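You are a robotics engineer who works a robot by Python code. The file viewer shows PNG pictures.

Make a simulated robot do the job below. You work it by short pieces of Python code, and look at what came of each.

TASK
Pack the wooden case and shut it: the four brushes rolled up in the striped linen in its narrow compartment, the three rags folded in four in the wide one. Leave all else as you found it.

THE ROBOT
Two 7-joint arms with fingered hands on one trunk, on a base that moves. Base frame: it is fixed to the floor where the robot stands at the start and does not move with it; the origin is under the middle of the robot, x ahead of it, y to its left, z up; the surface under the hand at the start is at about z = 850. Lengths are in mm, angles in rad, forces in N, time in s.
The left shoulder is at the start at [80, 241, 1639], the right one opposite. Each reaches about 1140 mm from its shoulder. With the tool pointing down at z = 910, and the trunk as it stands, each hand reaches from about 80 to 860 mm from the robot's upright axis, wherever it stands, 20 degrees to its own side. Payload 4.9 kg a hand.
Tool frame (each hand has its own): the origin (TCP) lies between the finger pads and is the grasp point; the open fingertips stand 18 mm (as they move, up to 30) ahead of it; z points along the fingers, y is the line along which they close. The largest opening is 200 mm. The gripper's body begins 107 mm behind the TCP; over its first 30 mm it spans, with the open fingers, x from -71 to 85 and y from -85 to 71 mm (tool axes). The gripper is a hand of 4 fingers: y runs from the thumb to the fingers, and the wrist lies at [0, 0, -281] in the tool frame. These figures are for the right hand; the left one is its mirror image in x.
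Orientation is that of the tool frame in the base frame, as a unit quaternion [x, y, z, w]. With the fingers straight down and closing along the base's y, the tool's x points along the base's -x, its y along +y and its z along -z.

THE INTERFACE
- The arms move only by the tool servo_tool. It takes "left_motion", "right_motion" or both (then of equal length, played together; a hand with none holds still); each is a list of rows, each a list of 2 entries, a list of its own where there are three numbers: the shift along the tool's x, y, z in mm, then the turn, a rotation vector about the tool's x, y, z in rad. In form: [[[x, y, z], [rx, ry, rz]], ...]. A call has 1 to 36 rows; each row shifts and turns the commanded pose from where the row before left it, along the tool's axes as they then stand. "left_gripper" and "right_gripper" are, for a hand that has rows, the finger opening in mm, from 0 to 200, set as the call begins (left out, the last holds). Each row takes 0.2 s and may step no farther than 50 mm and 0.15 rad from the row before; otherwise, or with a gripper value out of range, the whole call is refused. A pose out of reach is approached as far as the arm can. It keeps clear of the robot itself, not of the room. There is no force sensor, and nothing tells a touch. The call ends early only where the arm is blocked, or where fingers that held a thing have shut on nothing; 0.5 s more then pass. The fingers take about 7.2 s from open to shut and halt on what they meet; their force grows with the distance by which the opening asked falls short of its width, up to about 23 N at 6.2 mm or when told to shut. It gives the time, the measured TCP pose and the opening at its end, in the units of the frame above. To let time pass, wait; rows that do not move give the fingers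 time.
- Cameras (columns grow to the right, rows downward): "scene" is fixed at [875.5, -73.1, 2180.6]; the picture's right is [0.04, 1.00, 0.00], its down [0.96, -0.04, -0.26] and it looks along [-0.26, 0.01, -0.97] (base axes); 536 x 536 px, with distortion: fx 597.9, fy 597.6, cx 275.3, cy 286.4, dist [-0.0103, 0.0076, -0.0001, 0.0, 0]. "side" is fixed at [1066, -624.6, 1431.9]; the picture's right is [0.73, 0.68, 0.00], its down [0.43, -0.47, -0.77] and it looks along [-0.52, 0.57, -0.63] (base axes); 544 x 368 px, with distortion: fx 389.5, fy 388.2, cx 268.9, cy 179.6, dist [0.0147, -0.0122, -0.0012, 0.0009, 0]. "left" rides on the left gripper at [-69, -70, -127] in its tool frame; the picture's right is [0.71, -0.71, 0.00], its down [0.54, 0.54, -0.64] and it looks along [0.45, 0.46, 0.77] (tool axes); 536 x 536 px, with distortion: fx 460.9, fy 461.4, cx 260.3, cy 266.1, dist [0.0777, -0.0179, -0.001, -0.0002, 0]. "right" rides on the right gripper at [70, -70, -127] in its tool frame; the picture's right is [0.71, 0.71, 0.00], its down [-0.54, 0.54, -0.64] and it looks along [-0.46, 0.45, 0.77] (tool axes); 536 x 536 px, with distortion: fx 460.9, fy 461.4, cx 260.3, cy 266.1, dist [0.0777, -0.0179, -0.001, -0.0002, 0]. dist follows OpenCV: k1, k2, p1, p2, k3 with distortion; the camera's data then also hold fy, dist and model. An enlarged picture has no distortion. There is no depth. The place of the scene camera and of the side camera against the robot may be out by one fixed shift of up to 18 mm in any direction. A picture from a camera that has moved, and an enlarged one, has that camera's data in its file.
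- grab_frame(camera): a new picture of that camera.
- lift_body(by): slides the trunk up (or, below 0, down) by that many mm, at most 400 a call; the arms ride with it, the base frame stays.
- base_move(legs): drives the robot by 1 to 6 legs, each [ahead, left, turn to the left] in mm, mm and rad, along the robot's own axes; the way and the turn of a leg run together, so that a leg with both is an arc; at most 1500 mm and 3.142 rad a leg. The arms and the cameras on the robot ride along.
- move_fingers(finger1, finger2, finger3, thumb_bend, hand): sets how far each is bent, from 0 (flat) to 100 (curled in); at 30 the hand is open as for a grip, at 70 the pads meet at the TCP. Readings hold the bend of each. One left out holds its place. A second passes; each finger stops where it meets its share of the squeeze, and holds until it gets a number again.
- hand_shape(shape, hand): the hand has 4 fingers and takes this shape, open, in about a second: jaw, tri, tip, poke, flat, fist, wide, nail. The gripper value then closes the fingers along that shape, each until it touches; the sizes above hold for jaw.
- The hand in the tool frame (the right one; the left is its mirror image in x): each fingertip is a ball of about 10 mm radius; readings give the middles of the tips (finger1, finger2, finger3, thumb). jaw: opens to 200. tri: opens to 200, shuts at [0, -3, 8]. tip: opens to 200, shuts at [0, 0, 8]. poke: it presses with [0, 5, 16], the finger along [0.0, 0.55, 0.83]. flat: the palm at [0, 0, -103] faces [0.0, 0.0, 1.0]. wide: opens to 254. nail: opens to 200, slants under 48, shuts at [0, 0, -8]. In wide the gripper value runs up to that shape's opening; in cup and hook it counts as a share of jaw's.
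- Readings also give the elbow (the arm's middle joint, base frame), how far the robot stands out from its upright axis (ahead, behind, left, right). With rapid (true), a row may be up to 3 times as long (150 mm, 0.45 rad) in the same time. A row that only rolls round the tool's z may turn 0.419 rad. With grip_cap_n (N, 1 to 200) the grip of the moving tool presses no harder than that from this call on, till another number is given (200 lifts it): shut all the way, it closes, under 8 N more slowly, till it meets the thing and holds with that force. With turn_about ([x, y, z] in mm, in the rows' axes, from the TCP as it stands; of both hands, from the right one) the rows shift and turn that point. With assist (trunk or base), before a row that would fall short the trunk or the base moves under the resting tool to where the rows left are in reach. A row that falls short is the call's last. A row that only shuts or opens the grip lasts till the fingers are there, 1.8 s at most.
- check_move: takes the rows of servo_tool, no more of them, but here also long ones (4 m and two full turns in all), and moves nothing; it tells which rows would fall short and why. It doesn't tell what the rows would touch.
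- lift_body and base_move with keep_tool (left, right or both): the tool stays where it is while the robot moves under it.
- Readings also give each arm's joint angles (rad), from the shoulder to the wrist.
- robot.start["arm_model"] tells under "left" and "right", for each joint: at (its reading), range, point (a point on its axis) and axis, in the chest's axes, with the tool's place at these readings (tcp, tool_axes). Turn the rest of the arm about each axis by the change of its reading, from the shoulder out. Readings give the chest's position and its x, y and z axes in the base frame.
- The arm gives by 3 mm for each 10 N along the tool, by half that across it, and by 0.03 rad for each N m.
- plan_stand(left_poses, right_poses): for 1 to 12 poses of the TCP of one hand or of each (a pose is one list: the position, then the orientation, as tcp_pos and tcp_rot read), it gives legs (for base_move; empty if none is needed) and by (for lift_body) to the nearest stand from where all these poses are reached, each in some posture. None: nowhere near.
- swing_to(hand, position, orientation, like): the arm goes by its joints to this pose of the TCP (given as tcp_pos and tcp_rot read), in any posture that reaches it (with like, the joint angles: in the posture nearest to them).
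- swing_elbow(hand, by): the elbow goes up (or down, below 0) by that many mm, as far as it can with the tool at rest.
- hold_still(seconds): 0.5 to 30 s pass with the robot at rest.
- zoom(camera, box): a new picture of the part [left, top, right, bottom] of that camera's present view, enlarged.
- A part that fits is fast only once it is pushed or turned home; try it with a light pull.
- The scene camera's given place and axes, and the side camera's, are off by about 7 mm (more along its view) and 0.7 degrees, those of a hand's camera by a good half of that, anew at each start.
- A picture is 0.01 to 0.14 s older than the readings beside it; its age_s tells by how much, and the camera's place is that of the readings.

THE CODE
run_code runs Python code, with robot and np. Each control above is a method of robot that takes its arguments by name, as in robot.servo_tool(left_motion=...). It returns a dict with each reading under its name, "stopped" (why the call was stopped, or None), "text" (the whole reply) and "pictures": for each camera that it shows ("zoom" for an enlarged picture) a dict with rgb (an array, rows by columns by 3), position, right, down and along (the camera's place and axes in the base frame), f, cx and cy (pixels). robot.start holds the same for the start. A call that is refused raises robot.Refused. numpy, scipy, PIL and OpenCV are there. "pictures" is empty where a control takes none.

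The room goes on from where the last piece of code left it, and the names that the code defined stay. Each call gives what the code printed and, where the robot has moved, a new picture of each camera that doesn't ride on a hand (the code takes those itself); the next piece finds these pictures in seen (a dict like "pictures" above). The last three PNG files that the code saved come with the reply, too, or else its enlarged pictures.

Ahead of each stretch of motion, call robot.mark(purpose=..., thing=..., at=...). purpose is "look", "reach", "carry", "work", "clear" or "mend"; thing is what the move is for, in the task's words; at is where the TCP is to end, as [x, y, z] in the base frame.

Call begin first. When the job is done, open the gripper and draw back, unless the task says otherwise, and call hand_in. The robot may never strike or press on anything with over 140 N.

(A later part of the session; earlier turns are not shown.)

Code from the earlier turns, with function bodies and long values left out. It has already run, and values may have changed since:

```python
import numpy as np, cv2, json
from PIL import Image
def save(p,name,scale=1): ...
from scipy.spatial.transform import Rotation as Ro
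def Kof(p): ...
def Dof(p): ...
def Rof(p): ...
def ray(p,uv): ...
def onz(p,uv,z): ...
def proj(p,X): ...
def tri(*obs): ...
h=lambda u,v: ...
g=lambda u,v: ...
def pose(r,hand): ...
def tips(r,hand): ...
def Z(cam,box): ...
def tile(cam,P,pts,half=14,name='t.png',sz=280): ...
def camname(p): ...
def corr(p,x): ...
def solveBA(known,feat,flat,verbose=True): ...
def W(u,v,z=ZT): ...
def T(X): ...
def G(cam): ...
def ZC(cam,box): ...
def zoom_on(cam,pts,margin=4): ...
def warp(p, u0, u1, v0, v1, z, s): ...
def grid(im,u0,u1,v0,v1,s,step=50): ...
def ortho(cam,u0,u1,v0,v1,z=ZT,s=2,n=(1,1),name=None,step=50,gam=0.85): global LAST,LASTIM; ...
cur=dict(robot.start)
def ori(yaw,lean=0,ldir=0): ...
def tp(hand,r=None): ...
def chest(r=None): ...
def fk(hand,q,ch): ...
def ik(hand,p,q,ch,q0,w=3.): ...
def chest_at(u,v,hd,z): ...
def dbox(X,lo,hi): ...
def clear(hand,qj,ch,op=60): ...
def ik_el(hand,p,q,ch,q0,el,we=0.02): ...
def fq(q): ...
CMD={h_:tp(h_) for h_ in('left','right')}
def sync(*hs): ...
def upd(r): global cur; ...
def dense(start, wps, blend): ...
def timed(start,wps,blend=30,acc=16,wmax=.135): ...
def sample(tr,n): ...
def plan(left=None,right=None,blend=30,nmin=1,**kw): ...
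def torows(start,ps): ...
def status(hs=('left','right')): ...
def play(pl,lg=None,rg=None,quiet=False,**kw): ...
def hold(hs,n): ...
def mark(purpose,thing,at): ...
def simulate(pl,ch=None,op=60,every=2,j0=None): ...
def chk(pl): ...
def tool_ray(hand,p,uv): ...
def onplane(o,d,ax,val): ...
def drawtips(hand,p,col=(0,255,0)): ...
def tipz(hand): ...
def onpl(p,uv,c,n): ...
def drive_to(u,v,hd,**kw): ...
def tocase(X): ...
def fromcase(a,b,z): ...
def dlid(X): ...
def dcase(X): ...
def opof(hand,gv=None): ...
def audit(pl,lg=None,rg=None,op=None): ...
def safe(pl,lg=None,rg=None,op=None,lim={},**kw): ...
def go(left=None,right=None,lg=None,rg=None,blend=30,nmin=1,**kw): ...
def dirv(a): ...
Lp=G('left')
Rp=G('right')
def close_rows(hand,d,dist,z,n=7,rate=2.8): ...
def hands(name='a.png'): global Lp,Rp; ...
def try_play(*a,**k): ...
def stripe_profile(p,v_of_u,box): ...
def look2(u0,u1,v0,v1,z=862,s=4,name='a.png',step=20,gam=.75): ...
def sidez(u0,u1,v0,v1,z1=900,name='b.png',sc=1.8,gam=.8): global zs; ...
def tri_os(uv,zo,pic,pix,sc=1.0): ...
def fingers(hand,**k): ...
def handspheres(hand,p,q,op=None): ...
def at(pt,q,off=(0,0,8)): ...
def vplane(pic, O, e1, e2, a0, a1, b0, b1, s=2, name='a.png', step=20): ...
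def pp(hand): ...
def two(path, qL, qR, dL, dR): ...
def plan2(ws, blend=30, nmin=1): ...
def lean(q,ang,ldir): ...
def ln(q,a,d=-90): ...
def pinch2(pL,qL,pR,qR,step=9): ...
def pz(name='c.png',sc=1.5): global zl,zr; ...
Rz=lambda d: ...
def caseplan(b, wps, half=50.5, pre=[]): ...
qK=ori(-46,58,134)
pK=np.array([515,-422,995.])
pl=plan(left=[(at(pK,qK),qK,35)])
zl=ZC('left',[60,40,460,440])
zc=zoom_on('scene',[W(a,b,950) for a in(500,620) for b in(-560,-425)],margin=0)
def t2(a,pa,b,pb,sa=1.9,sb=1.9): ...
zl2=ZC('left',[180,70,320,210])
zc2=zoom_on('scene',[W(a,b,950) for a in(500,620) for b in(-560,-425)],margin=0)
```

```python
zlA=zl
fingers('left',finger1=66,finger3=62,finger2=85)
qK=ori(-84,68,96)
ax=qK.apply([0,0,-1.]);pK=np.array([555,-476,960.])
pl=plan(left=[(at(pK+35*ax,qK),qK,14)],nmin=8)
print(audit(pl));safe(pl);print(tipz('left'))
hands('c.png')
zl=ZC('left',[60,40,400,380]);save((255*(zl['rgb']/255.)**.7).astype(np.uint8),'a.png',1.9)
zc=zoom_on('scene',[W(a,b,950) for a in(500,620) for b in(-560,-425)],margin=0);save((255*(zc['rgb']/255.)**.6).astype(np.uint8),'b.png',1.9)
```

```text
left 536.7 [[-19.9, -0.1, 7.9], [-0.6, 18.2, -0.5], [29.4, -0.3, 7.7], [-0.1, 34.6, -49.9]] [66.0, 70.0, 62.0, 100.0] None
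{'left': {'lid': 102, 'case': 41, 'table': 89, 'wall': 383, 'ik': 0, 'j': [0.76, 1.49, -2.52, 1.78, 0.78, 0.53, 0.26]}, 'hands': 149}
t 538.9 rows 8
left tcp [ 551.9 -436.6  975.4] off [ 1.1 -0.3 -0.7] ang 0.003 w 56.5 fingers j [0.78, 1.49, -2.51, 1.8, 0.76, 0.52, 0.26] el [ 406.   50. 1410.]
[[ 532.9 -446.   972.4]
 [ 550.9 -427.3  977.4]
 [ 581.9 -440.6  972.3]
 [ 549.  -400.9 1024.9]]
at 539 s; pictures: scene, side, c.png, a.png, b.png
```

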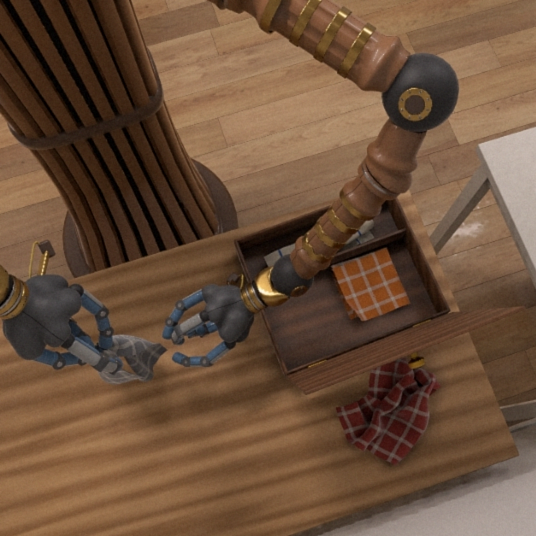

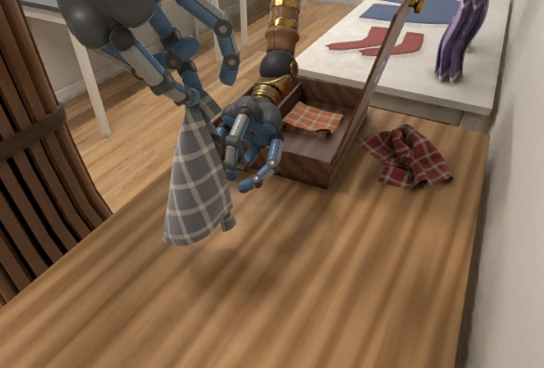

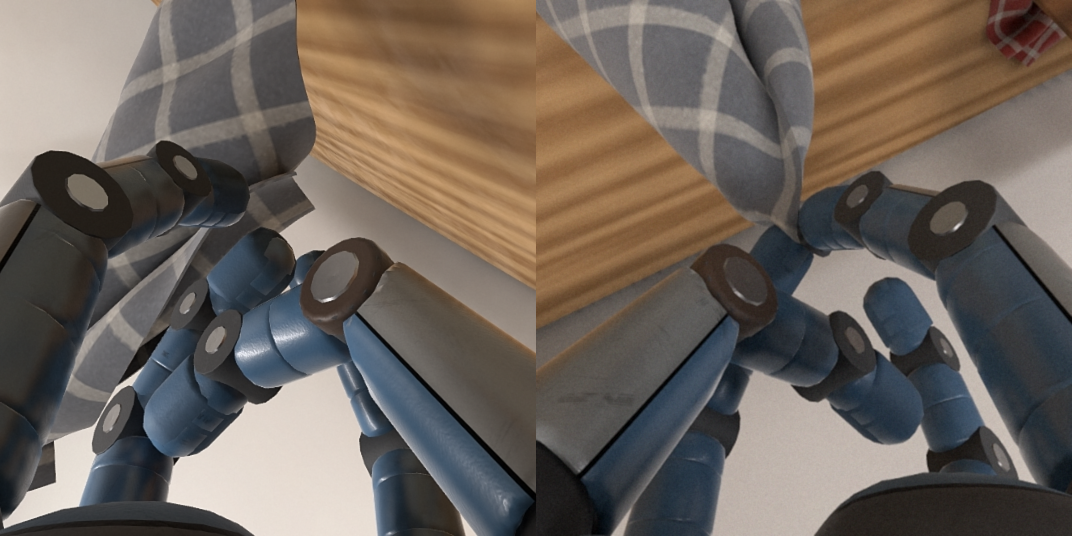

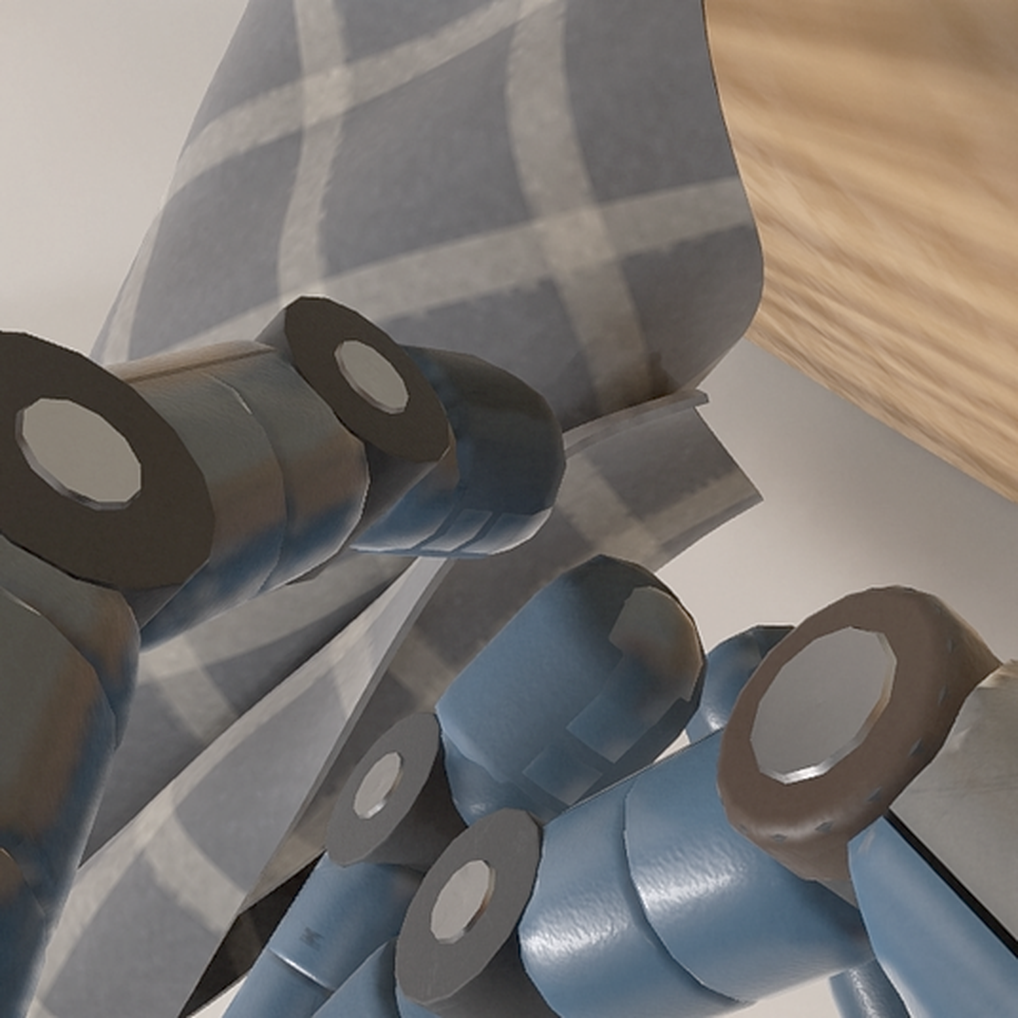

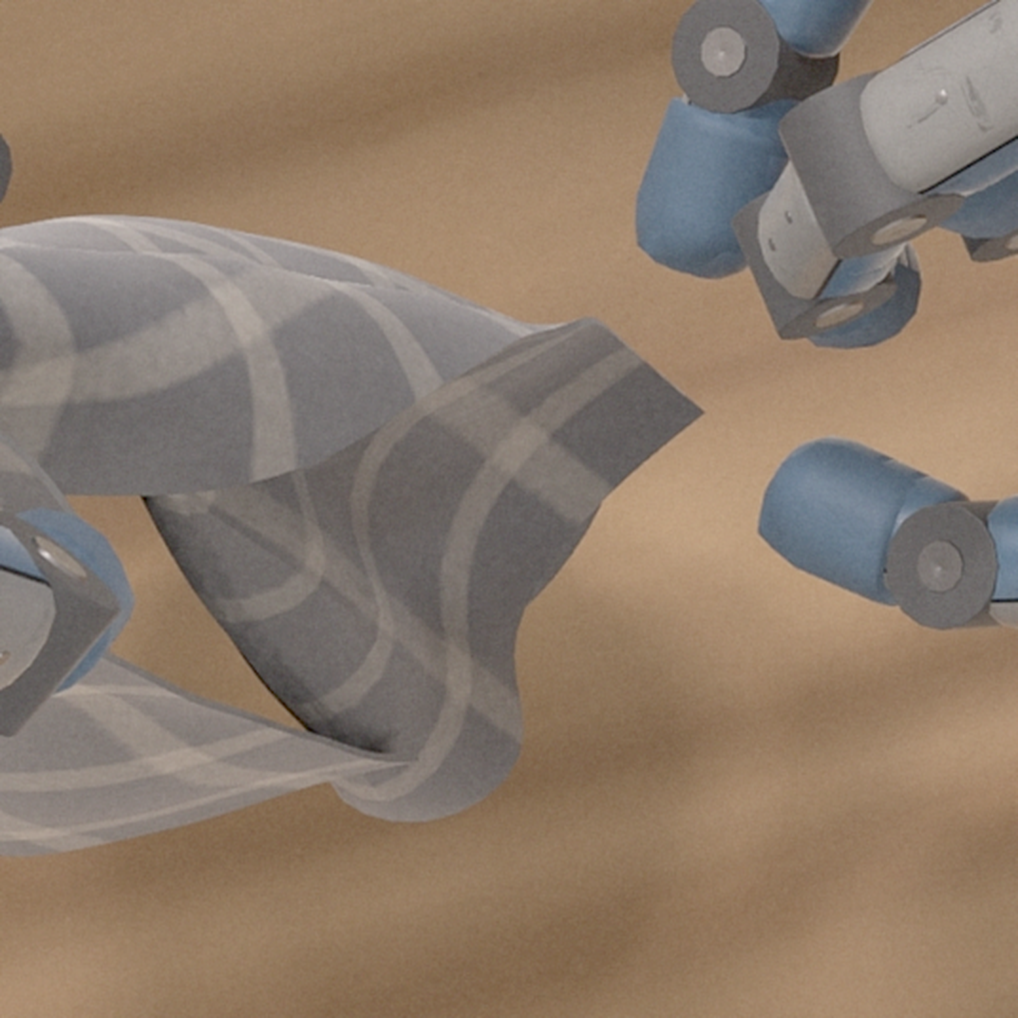

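```python
print(t2(zlA,(462,85),zl,(580,235)),t2(zlA,(235,165),zl,(305,305)),t2(zlA,(575,72),zl,(745,200)),t2(zl,(708,400),zc,(705,411)),t2(zlA,(570,232),zl,(708,400)))
print(t2(zlA,(435,205),zl,(655,395)),t2(zlA,(455,160),zl,(625,380)))
```

```text
(array([ 537.9, -483.8,  941.9]), [1.5, 1.5]) (array([ 520.5, -498.4,  976. ]), [1.3, 1.3]) (array([ 548.5, -473.8,  925.2]), [1.1, 1.1]) (array([ 555.9, -458.4,  949. ]), [0.2, 0.2]) (array([ 555.6, -459. ,  948.2]), [0.8, 0.8])
(array([ 568.1, -493.6,  952.2]), [0.7, 0.7]) (array([ 557.8, -487.7,  949.9]), [3.6, 3.6])
at 539 s; pictures: none, as the robot has not moved
```

```python
pK=np.array([551,-475,962.])
go(left=[(at(pK,qK),qK,8)]);print(tipz('left'))
zl0=ZC('left',[160,100,360,300])
fingers('left',finger1=74,finger3=74);print(tipz('left'))
zl=ZC('left',[160,100,360,300])
save(np.hstack([(255*(z['rgb']/255.)**.65).astype(np.uint8) for z in (zl0,zl)]),'a.png',1.5)
zc=zoom_on('scene',[W(a,b,950) for a in(500,620) for b in(-560,-425)],margin=0);save((255*(zc['rgb']/255.)**.6).astype(np.uint8),'b.png',1.5)
```

```text
t 540.5 rows 5
left tcp [ 551.8 -468.7  964.4] off [ 1.5 -1.1 -0.6] ang 0.003 w 56.7 fingers j [0.78, 1.42, -2.45, 1.78, 0.69, 0.44, 0.31] el [ 403.   45. 1378.]
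[[ 532.8 -478.1  961.4]
 [ 550.8 -459.4  966.5]
 [ 581.7 -472.6  961.2]
 [ 548.8 -433.  1013.9]]
left 542.0 [[-7.6, 0.1, 6.1], [1.2, -2.1, -11.5], [12.3, -0.3, 6.3], [0.8, 32.6, -51.7]] [71.0, 78.0, 70.0, 100.0] None
[[ 544.8 -474.9  962.4]
 [ 551.7 -456.9  966.9]
 [ 564.6 -472.8  962. ]
 [ 548.8 -432.7 1014.1]]
at 543 s; pictures: scene, side, a.png, b.png
```

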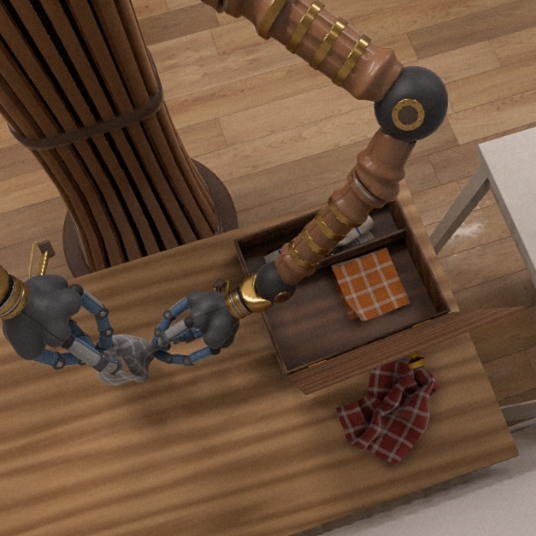

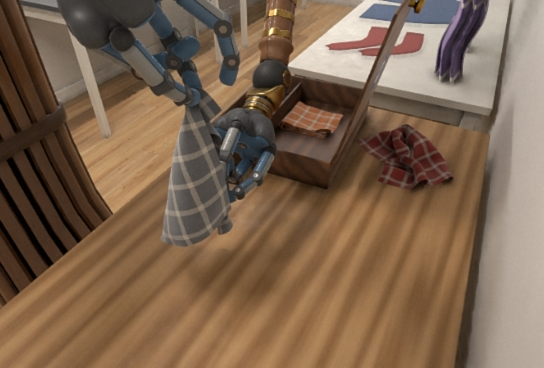

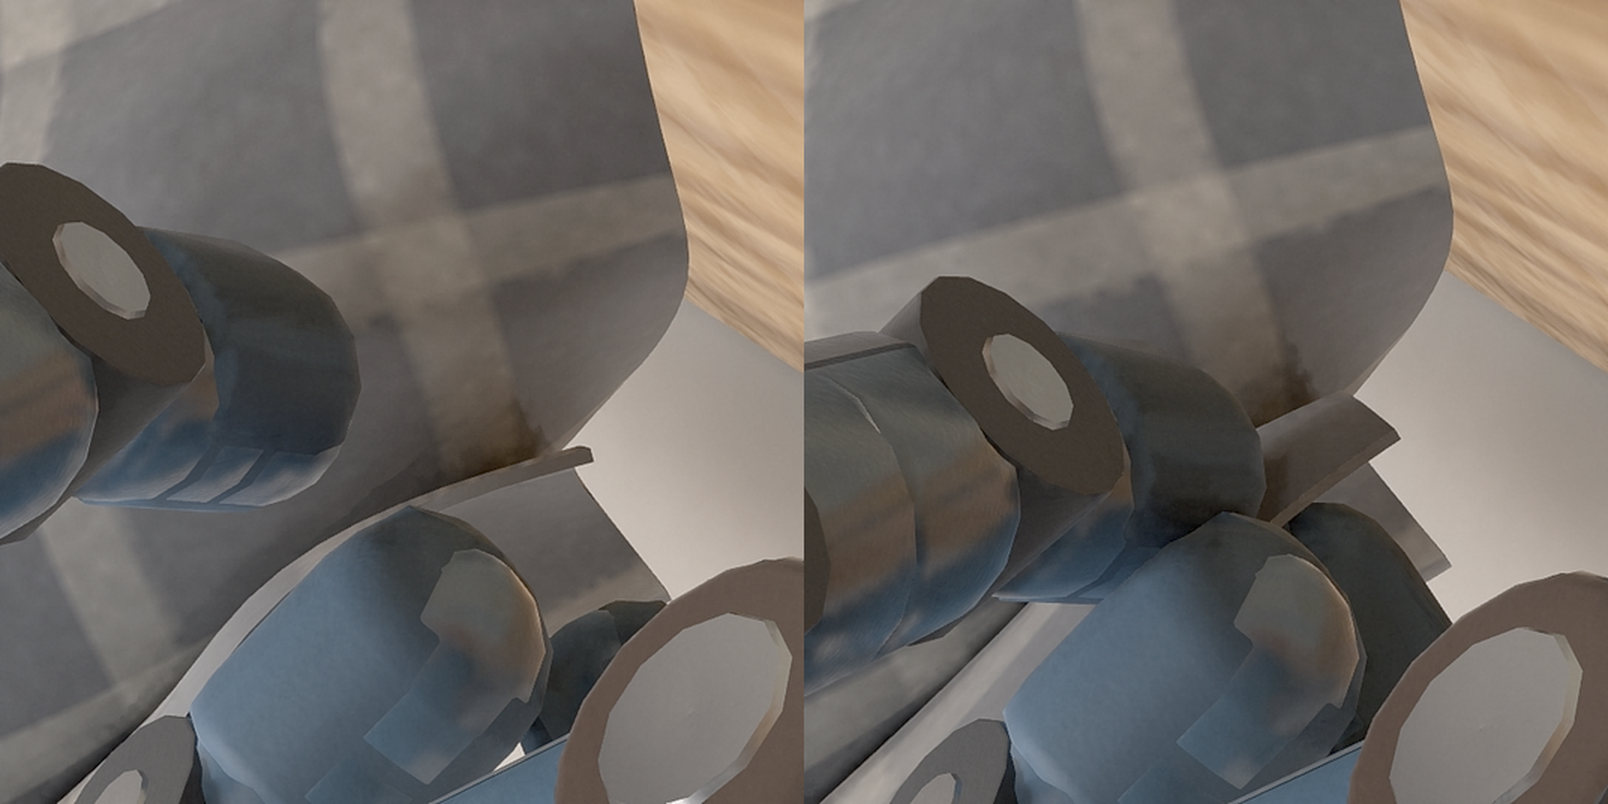

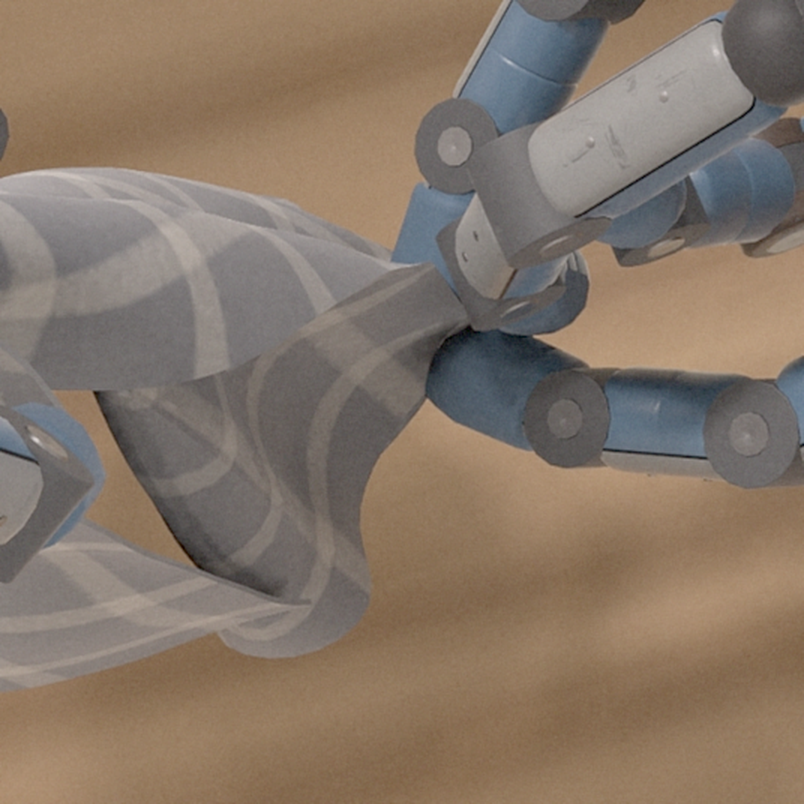

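```python
from scipy.spatial.transform import Slerp
def spread(mid1,d1,L1,qL1,qR1,n=5,dip=8,step=28):
    pl_,pr_=CMD['left'][0]+CMD['left'][1].apply([0,0,7]),CMD['right'][0]+CMD['right'][1].apply([0,0,7])
    m0=(pl_+pr_)/2;d0=pr_-pl_;L0=np.linalg.norm(d0);d0/=L0;d1=np.array(d1,float)/np.linalg.norm(d1)
    om=np.arccos(d0@d1);sL=Slerp([0,1],Ro.concatenate([CMD['left'][1],qL1]));sR=Slerp([0,1],Ro.concatenate([CMD['right'][1],qR1]))
    L=[];R=[]
    for t in np.linspace(0,1,n+1)[1:]:
        d=(np.sin((1-t)*om)*d0+np.sin(t*om)*d1)/np.sin(om);ln_=L0+(L1-L0)*t-dip*np.sin(np.pi*t)**.5 if t<1 else L1;m=m0+(np.array(mid1)-m0)*t
        L.append((at(m-d*ln_/2,sL(t),(0,0,7)),sL(t),step));R.append((at(m+d*ln_/2,sR(t),(0,0,7)),sR(t),step))
    return plan2(dict(left=L,right=R),blend=15)
gL=ori(0,18,180);gR=ori(0,12,180)
pl=spread((565,-420,1125),(230,0,-30),231,gL,gR)
print(len(pl['left']),audit(pl))
for k in range(0,len(pl['left']),2):
    a=audit({h:pl[h][k:k+1] for h in pl});print(k,pl['left'][k][0].round(),a['hands'],a['left']['j'],a['right']['j'])
```

```text
15 {'left': {'lid': 123, 'case': 64, 'table': 84, 'wall': 399, 'ik': 11, 'j': [0.65, 1.1, -1.58, 2.52, 0.94, -2.0, 1.68]}, 'right': {'lid': 122, 'case': 239, 'table': 250, 'wall': 254, 'ik': 0, 'j': [0.3, 1.56, -1.76, 1.71, 1.33, -1.36, 1.46]}, 'hands': 82}
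0 [ 546. -466.  968.] 156 [0.8, 1.41, -2.44, 1.82, 0.71, 0.38, 0.31] [0.84, 1.63, -1.68, 2.33, 1.19, -1.1, 1.09]
2 [ 523. -458.  982.] 148 [0.99, 1.34, -2.34, 2.02, 0.72, 0.04, 0.31] [0.77, 1.63, -1.67, 2.25, 1.22, -1.14, 1.13]
4 [ 498. -448. 1005.] 145 [1.17, 1.22, -2.26, 2.24, 0.52, -0.4, 0.57] [0.68, 1.63, -1.68, 2.15, 1.25, -1.19, 1.19]
6 [ 476. -440. 1032.] 117 [1.17, 1.19, -2.21, 2.42, 0.4, -0.79, 0.89] [0.59, 1.63, -1.69, 2.04, 1.27, -1.24, 1.25]
8 [ 460. -433. 1063.] 90 [1.02, 1.25, -2.11, 2.54, 0.43, -1.15, 1.25] [0.5, 1.61, -1.71, 1.94, 1.28, -1.28, 1.31]
10 [ 451. -427. 1098.] 82 [0.72, 1.54, -2.02, 2.56, 0.69, -1.29, 1.73] [0.41, 1.59, -1.72, 1.83, 1.3, -1.32, 1.37]
12 [ 449. -422. 1132.] 86 [0.5, 1.9, -2.02, 2.55, 1.0, -1.17, 2.11] [0.34, 1.56, -1.73, 1.75, 1.31, -1.36, 1.43]
14 [ 448. -420. 1147.] 84 [0.4, 2.09, -2.08, 2.52, 1.17, -1.03, 2.2] [0.3, 1.55, -1.74, 1.71, 1.31, -1.38, 1.45]
at 543 s; pictures: none, as the robot has not moved
```

```python
gL=ori(-10,4,170);gR=ori(0,8,180)
pl=spread((580,-420,1125),(230,0,-30),231,gL,gR)
print(len(pl['left']),audit(pl))
mark('work','grey rag',pl['left'][-1][0]);safe(pl)
print(cur['left_fingertips'],cur['right_fingertips'])
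hands('c.png');sidez(430,730,-470,-370,1150,'b.png',1.8,gam=.7)
```

```text
15 {'left': {'lid': 122, 'case': 65, 'table': 86, 'wall': 398, 'ik': 0, 'j': [0.66, 1.44, -1.64, 2.34, 1.35, -1.61, 1.5]}, 'right': {'lid': 115, 'case': 240, 'table': 250, 'wall': 234, 'ik': 0, 'j': [0.28, 1.56, -1.75, 1.6, 1.42, -1.36, 1.36]}, 'hands': 59}
t 547.0 rows 15
left tcp [ 465.9 -420.1 1145.9] off [ 0.9 -0.2 -1. ] ang 0.005 w 53.5 fingers j [0.67, 1.35, -1.6, 2.35, 1.31, -1.7, 1.48] el [ 440.   -4. 1379.]
right tcp [ 694.7 -422.6 1115.3] off [ 1.2 -2.6 -1.7] ang 0.005 w 51.0 fingers j [0.28, 1.57, -1.75, 1.62, 1.41, -1.36, 1.38] el [ 517. -810. 1471.]
[[-8.6, -0.7, 5.9], [-0.5, -4.1, -11.5], [11.3, 1.4, 7.2], [0.4, 32.9, -52.8]] [[10.2, 1.8, 7.2], [-0.2, 49.2, 7.8], [-9.0, -0.9, 6.3], [0.7, 33.7, -50.7]]
at 548 s; pictures: scene, side, c.png, b.png
```

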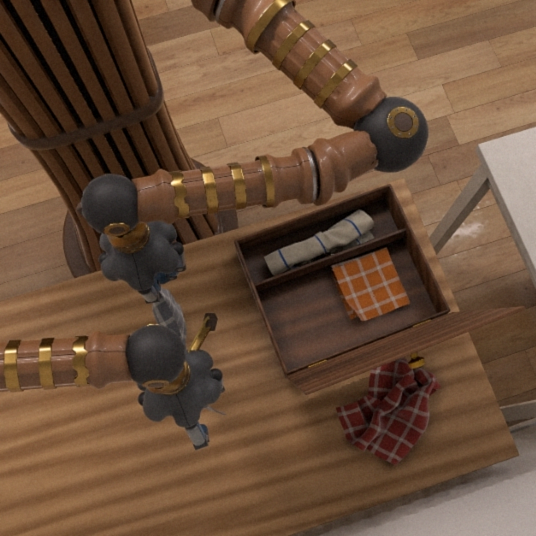

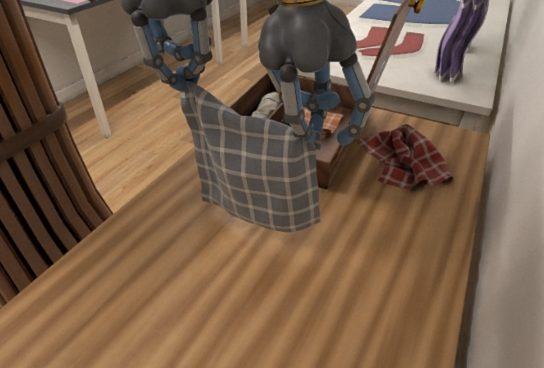

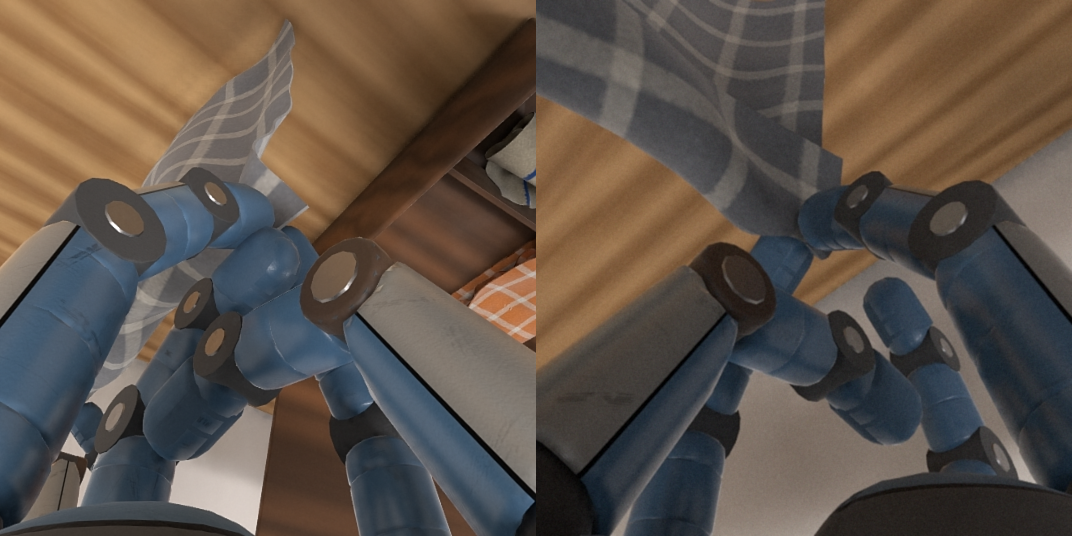

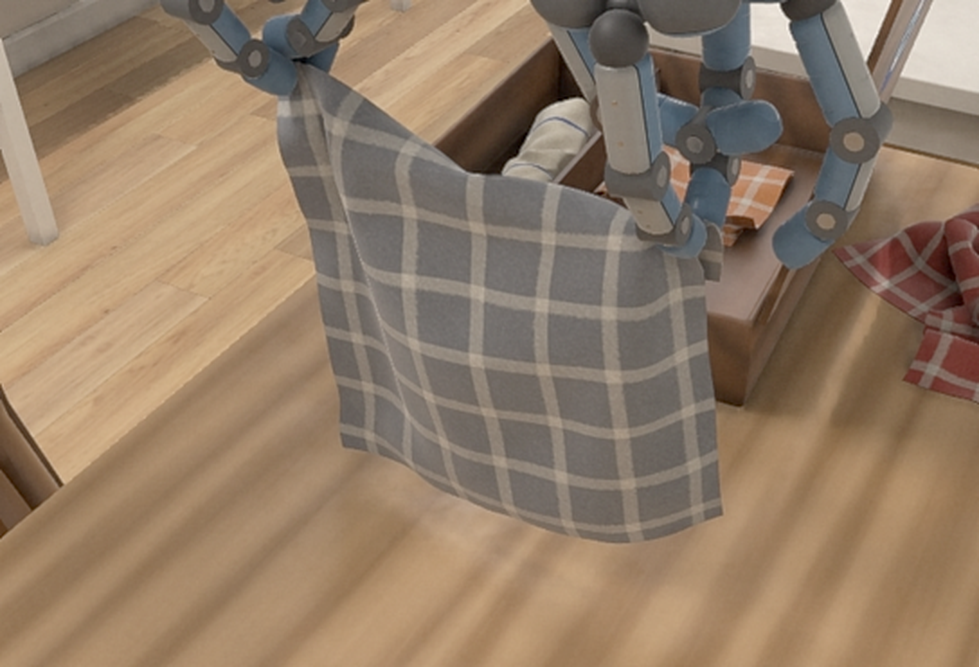

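```python
gL=ori(0);gR=ori(0,14,180)
mark('work','grey rag',(461,-690,885))
safe(plan2(dict(left=[(at(p,gL,(0,0,7)),gL,s) for p,s in [((461,-438,1112),25),((461,-575,995),28),((461,-660,905),26),((461,-692,878),15)]],
 right=[(at(p,gR,(0,0,7)),gR,s) for p,s in [((697,-432,1086),25),((697,-550,980),28),((697,-630,900),26),((697,-660,880),15)]])))
fingers('left',finger1=63,finger3=63);fingers('right',finger1=63,finger3=63)
mark('reach','grey rag',(458,-580,908))
go(left=[(at((461,-690,912),gL),gL,15),(at((458,-582,905),gL),gL,30)],right=[(at((697,-658,914),gR),gR,15),(at((695,-580,907),gR),gR,30)],blend=15)
hands('c.png');sidez(430,730,-700,-420,900,'b.png',1.6,gam=.7)
a=ortho(Rp,620,740,-700,-460,z=853,s=4,step=20,gam=.6);b=ortho(Lp,410,530,-700,-460,z=853,s=4,step=20,gam=.7)
Image.fromarray(np.vstack([a,b])).save('a.png')
```

```text
t 552.9 rows 17
left tcp [ 461.7 -692.8  883.8] off [ 0.7 -0.8 -1.2] ang 0.006 w 53.3 fingers j [-0.0, 1.04, -1.74, 1.57, 1.02, -1.43, 1.65] el [ 455. -284. 1246.]
right tcp [ 695.7 -662.3  884.9] off [ 0.4 -2.3 -1.9] ang 0.006 w 51.2 fingers j [0.67, 1.37, -2.11, 1.68, 1.01, -0.99, 1.28] el [ 437. -967. 1368.]
left 554.2 [[-27.5, -0.4, 7.9], [0.3, -2.7, -9.9], [26.9, 0.0, 9.0], [0.4, 32.9, -52.8]] [63.0, 78.0, 63.0, 100.0] None
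right 555.5 [[26.4, 0.2, 7.6], [-0.2, 49.2, 7.8], [-26.7, 0.6, 8.2], [0.3, 34.1, -49.7]] [63.0, 54.0, 63.0, 98.0] None
t 557.4 rows 7
left tcp [ 458.9 -582.7  911.9] off [ 0.9 -0.7 -1.1] ang 0.008 w 58.8 fingers j [0.29, 1.07, -1.84, 1.86, 1.0, -1.48, 1.66] el [ 455. -172. 1255.]
right tcp [ 694.7 -582.3  912.9] off [ 1.6 -2.3 -1.9] ang 0.007 w 56.9 fingers j [0.54, 1.38, -2.05, 1.68, 1.03, -1.07, 1.38] el [ 467. -917. 1375.]
at 557 s; pictures: scene, side, c.png, b.png, a.png
```

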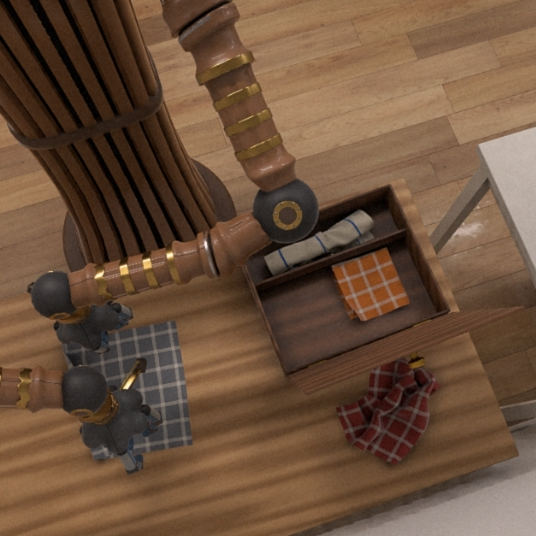

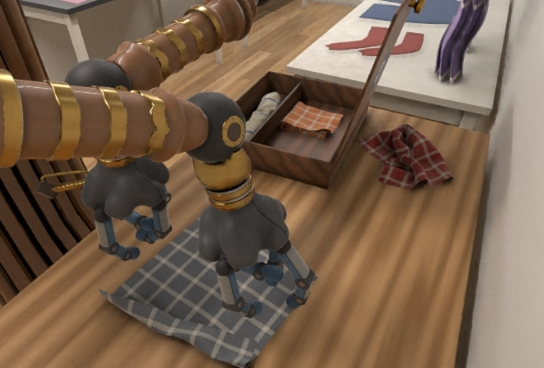

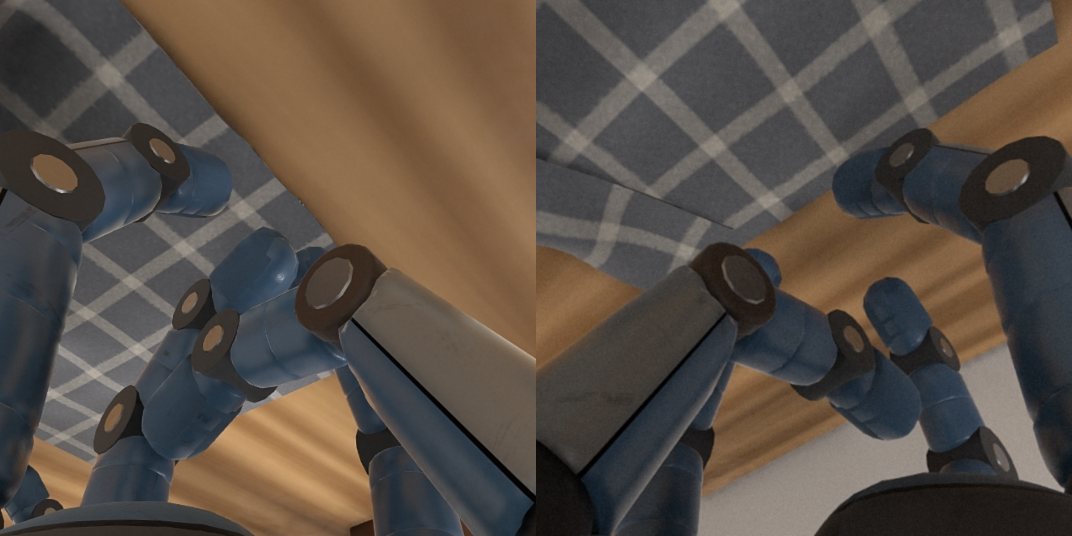

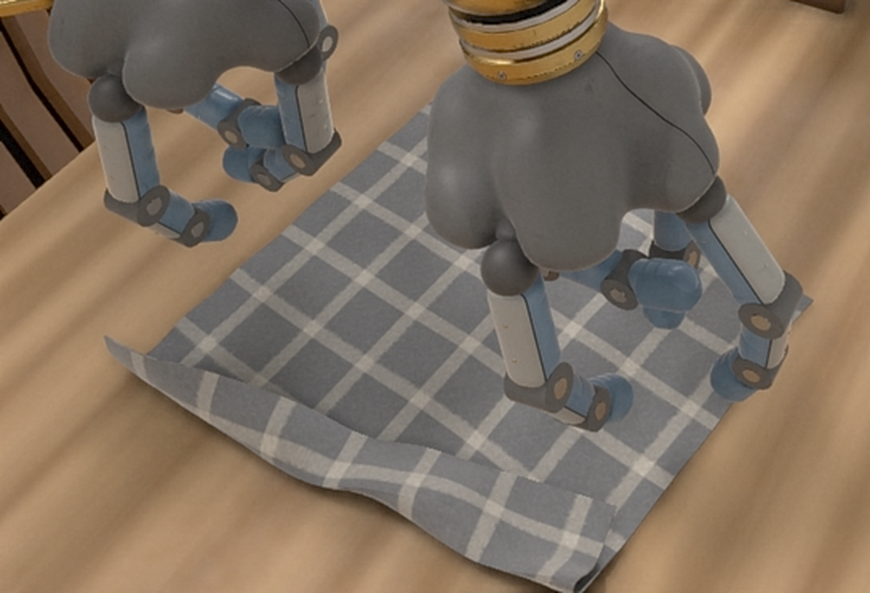

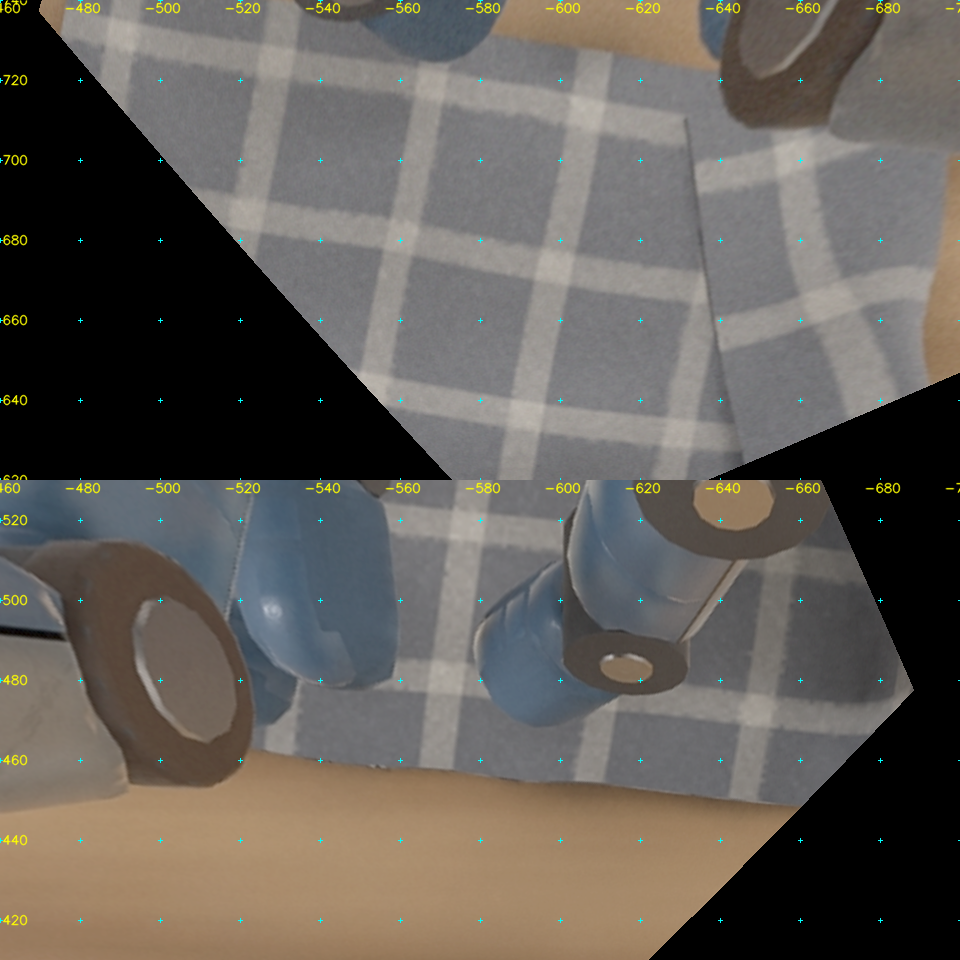

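```python
ortho('scene',430,780,-720,-420,z=853,s=3.2,name='a.png',step=20,gam=.65)
ortho(Rp,660,780,-660,-440,z=853,s=4,step=20,gam=.6,name='b.png')
```

```text
at 557 s; pictures: a.png, b.png
```

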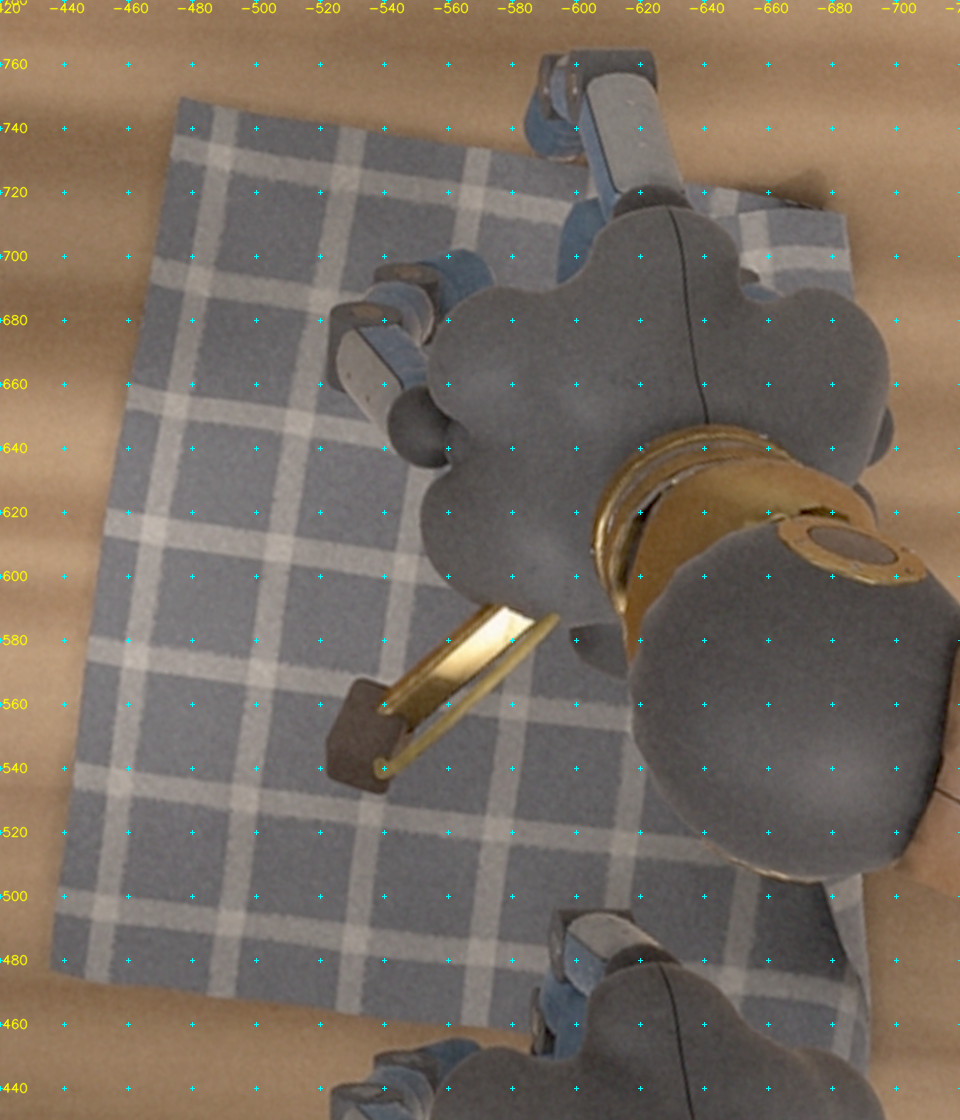

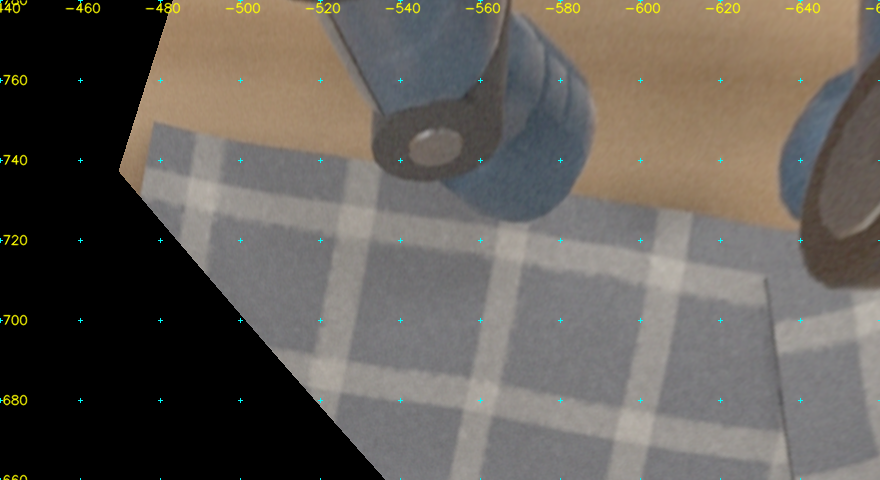

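```python
fingers('right',finger1=57,finger3=70)
gR1=ori(-9.7,14,170.3);gL1=ori(-7.3)
pR=np.array([708.3,-626.5,862.2]);pL=np.array([472,-576.5,861])
mark('reach','grey rag',at(pR,gR1))
go(left=[(at(pL+[0,0,22],gL1),gL1,14),(at(pL,gL1),gL1,8)],right=[(at(pR+[0,0,25],gR1),gR1,18),(at(pR,gR1),gR1,8)],blend=12)
print(tipz('left')[[0,2]],tipz('right')[[0,2]])
fingers('right',finger1=70);fingers('left',finger1=74,finger3=74);fingers('right',finger1=74,finger3=74)
pz('a.png');sidez(430,730,-700,-520,900,'b.png',1.6,gam=.7)
```

```text
right 558.7 [[44.5, 0.7, 8.1], [-0.2, 49.2, 7.8], [-9.4, -0.2, 7.8], [0.3, 33.8, -47.8]] [56.0, 54.0, 70.0, 100.0] None
t 560.6 rows 7
left tcp [ 473.4 -577.6  870.3] off [ 1.4 -1.1  1.3] ang 0.007 w 59.0 fingers j [0.28, 1.05, -1.89, 1.76, 0.98, -1.4, 1.48] el [ 451. -174. 1247.]
right tcp [ 706.9 -629.   870. ] off [ 0.5 -2.8  0. ] ang 0.003 w 65.1 fingers j [0.59, 1.31, -2.07, 1.59, 0.99, -1.05, 1.45] el [ 451. -930. 1345.]
[[ 470.1 -603.3  862.1]
 [ 477.  -550.9  861.4]] [[ 716.9 -585.1  861.7]
 [ 708.6 -638.2  862. ]]
right 561.5 [[39.5, -0.4, 8.9], [-0.2, 49.2, 7.8], [-8.8, 1.2, 8.5], [-0.3, 35.6, -48.6]] [58.0, 54.0, 70.0, 99.0] None
left 562.8 [[-10.0, -0.3, 6.4], [0.4, -3.5, -10.3], [10.0, -0.3, 6.2], [0.4, 32.9, -52.8]] [71.0, 79.0, 71.0, 100.0] None
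right 564.1 [[34.9, 0.5, 9.7], [-0.2, 49.2, 7.8], [-0.7, 0.0, 0.9], [0.6, 33.8, -49.2]] [59.0, 54.0, 74.0, 100.0] None
at 564 s; pictures: scene, side, a.png, b.png
```

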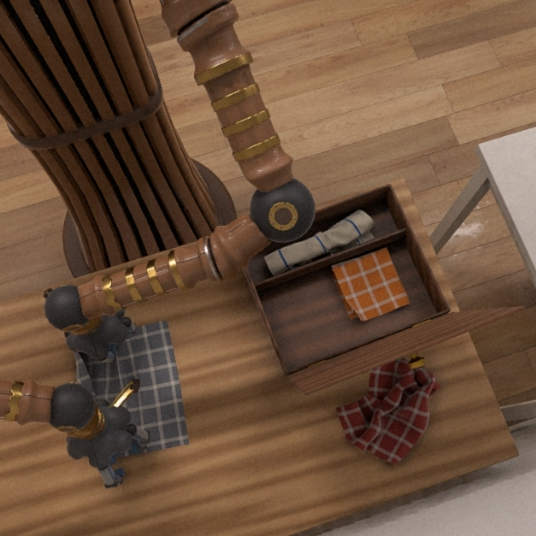

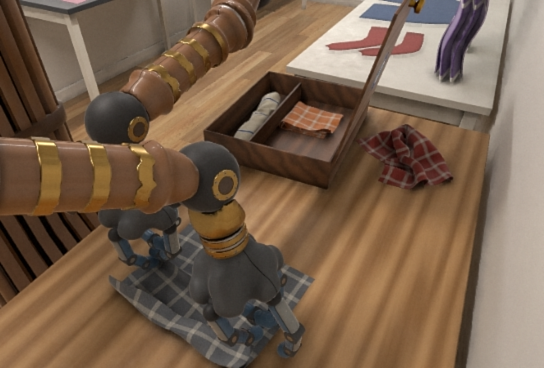

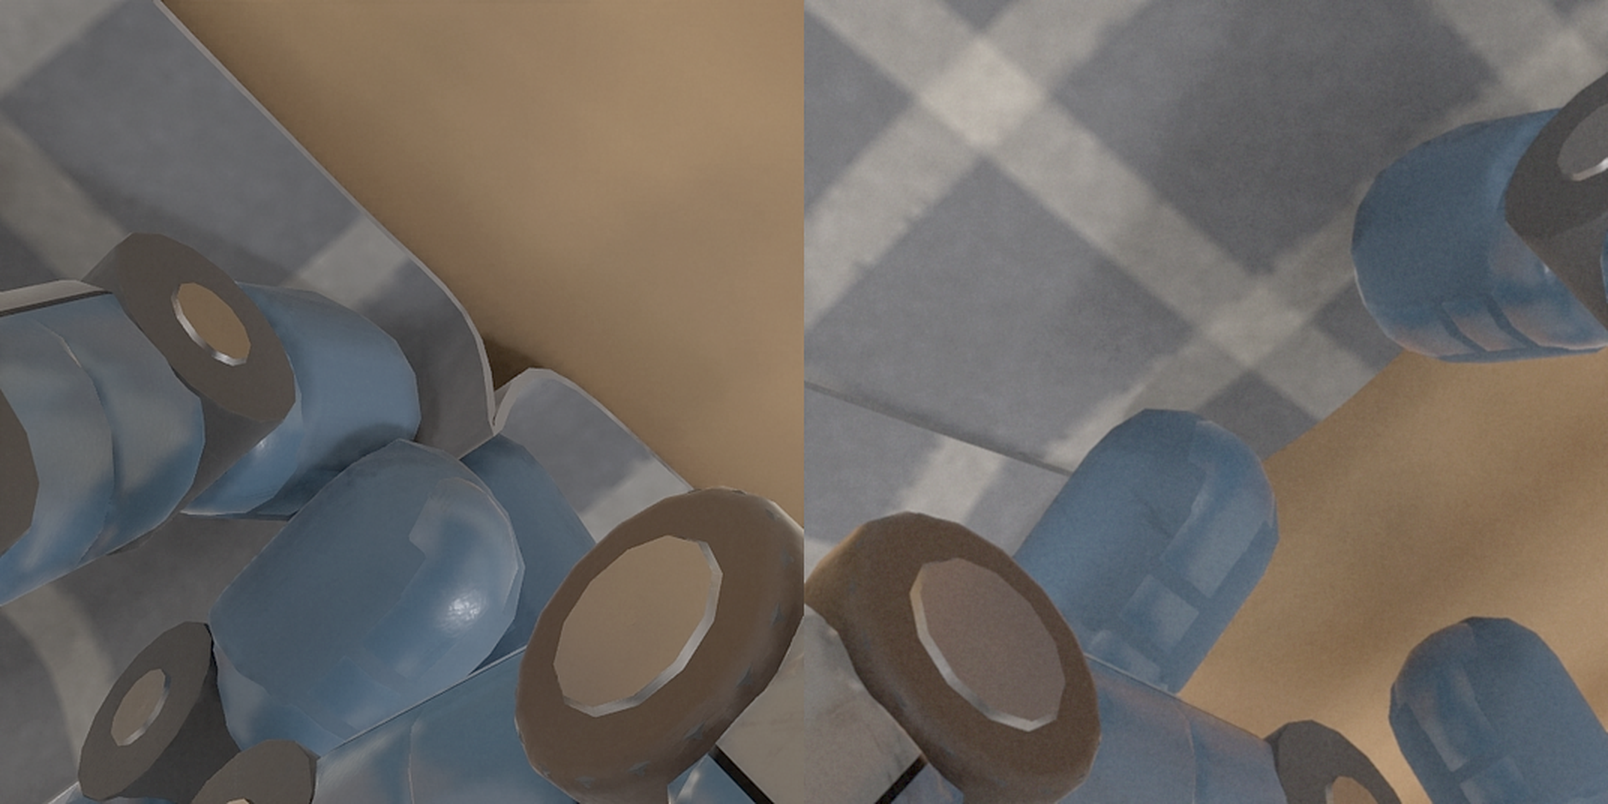

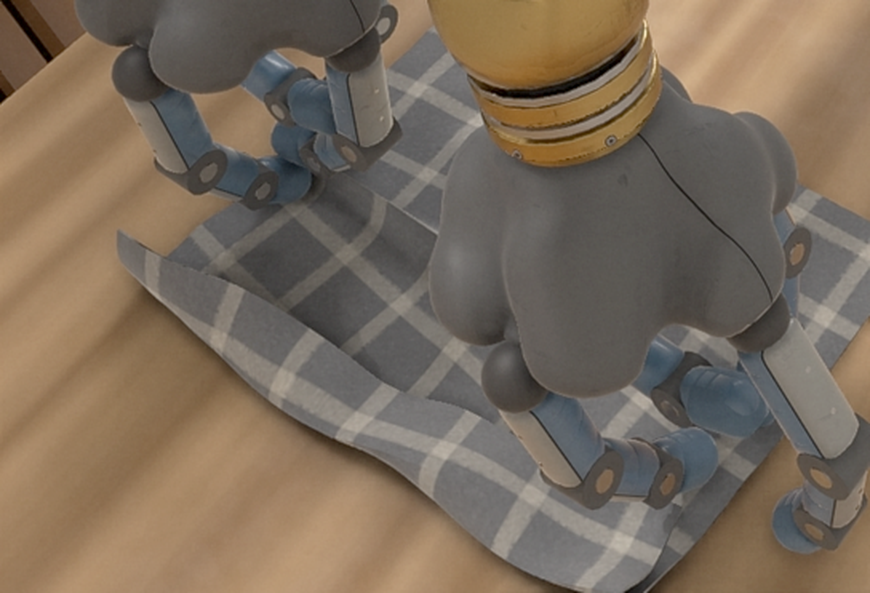

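```python
mark('mend','grey rag',at(pR+[0,0,1.3],gR1))
go(right=[(at(pR+[0,0,1.3],gR1),gR1,5)])
fingers('right',finger1=60,finger3=66)
print(tipz('right')[[0,2]])
zr=ZC('right',[130,80,400,350]);save((255*(zr['rgb']/255.)**.55).astype(np.uint8),'a.png',1.5)
ortho(Rp:=G('right'),660,780,-680,-540,z=853,s=5,step=20,gam=.6,name='b.png')
```

```text
t 564.6 rows 1
right tcp [ 707.2 -627.1  871. ] off [ 0.8 -1.  -0.3] ang 0.011 w 60.9 fingers j [0.59, 1.31, -2.07, 1.59, 0.99, -1.04, 1.45] el [ 450. -932. 1345.]
right 565.8 [[33.7, 0.8, 8.1], [-0.2, 49.2, 7.8], [-18.2, 0.5, 8.7], [0.0, 34.0, -49.3]] [60.0, 54.0, 67.0, 98.0] None
[[ 715.8 -595.4  862.2]
 [ 706.8 -646.6  861.4]]
at 566 s; pictures: scene, side, a.png, b.png
```

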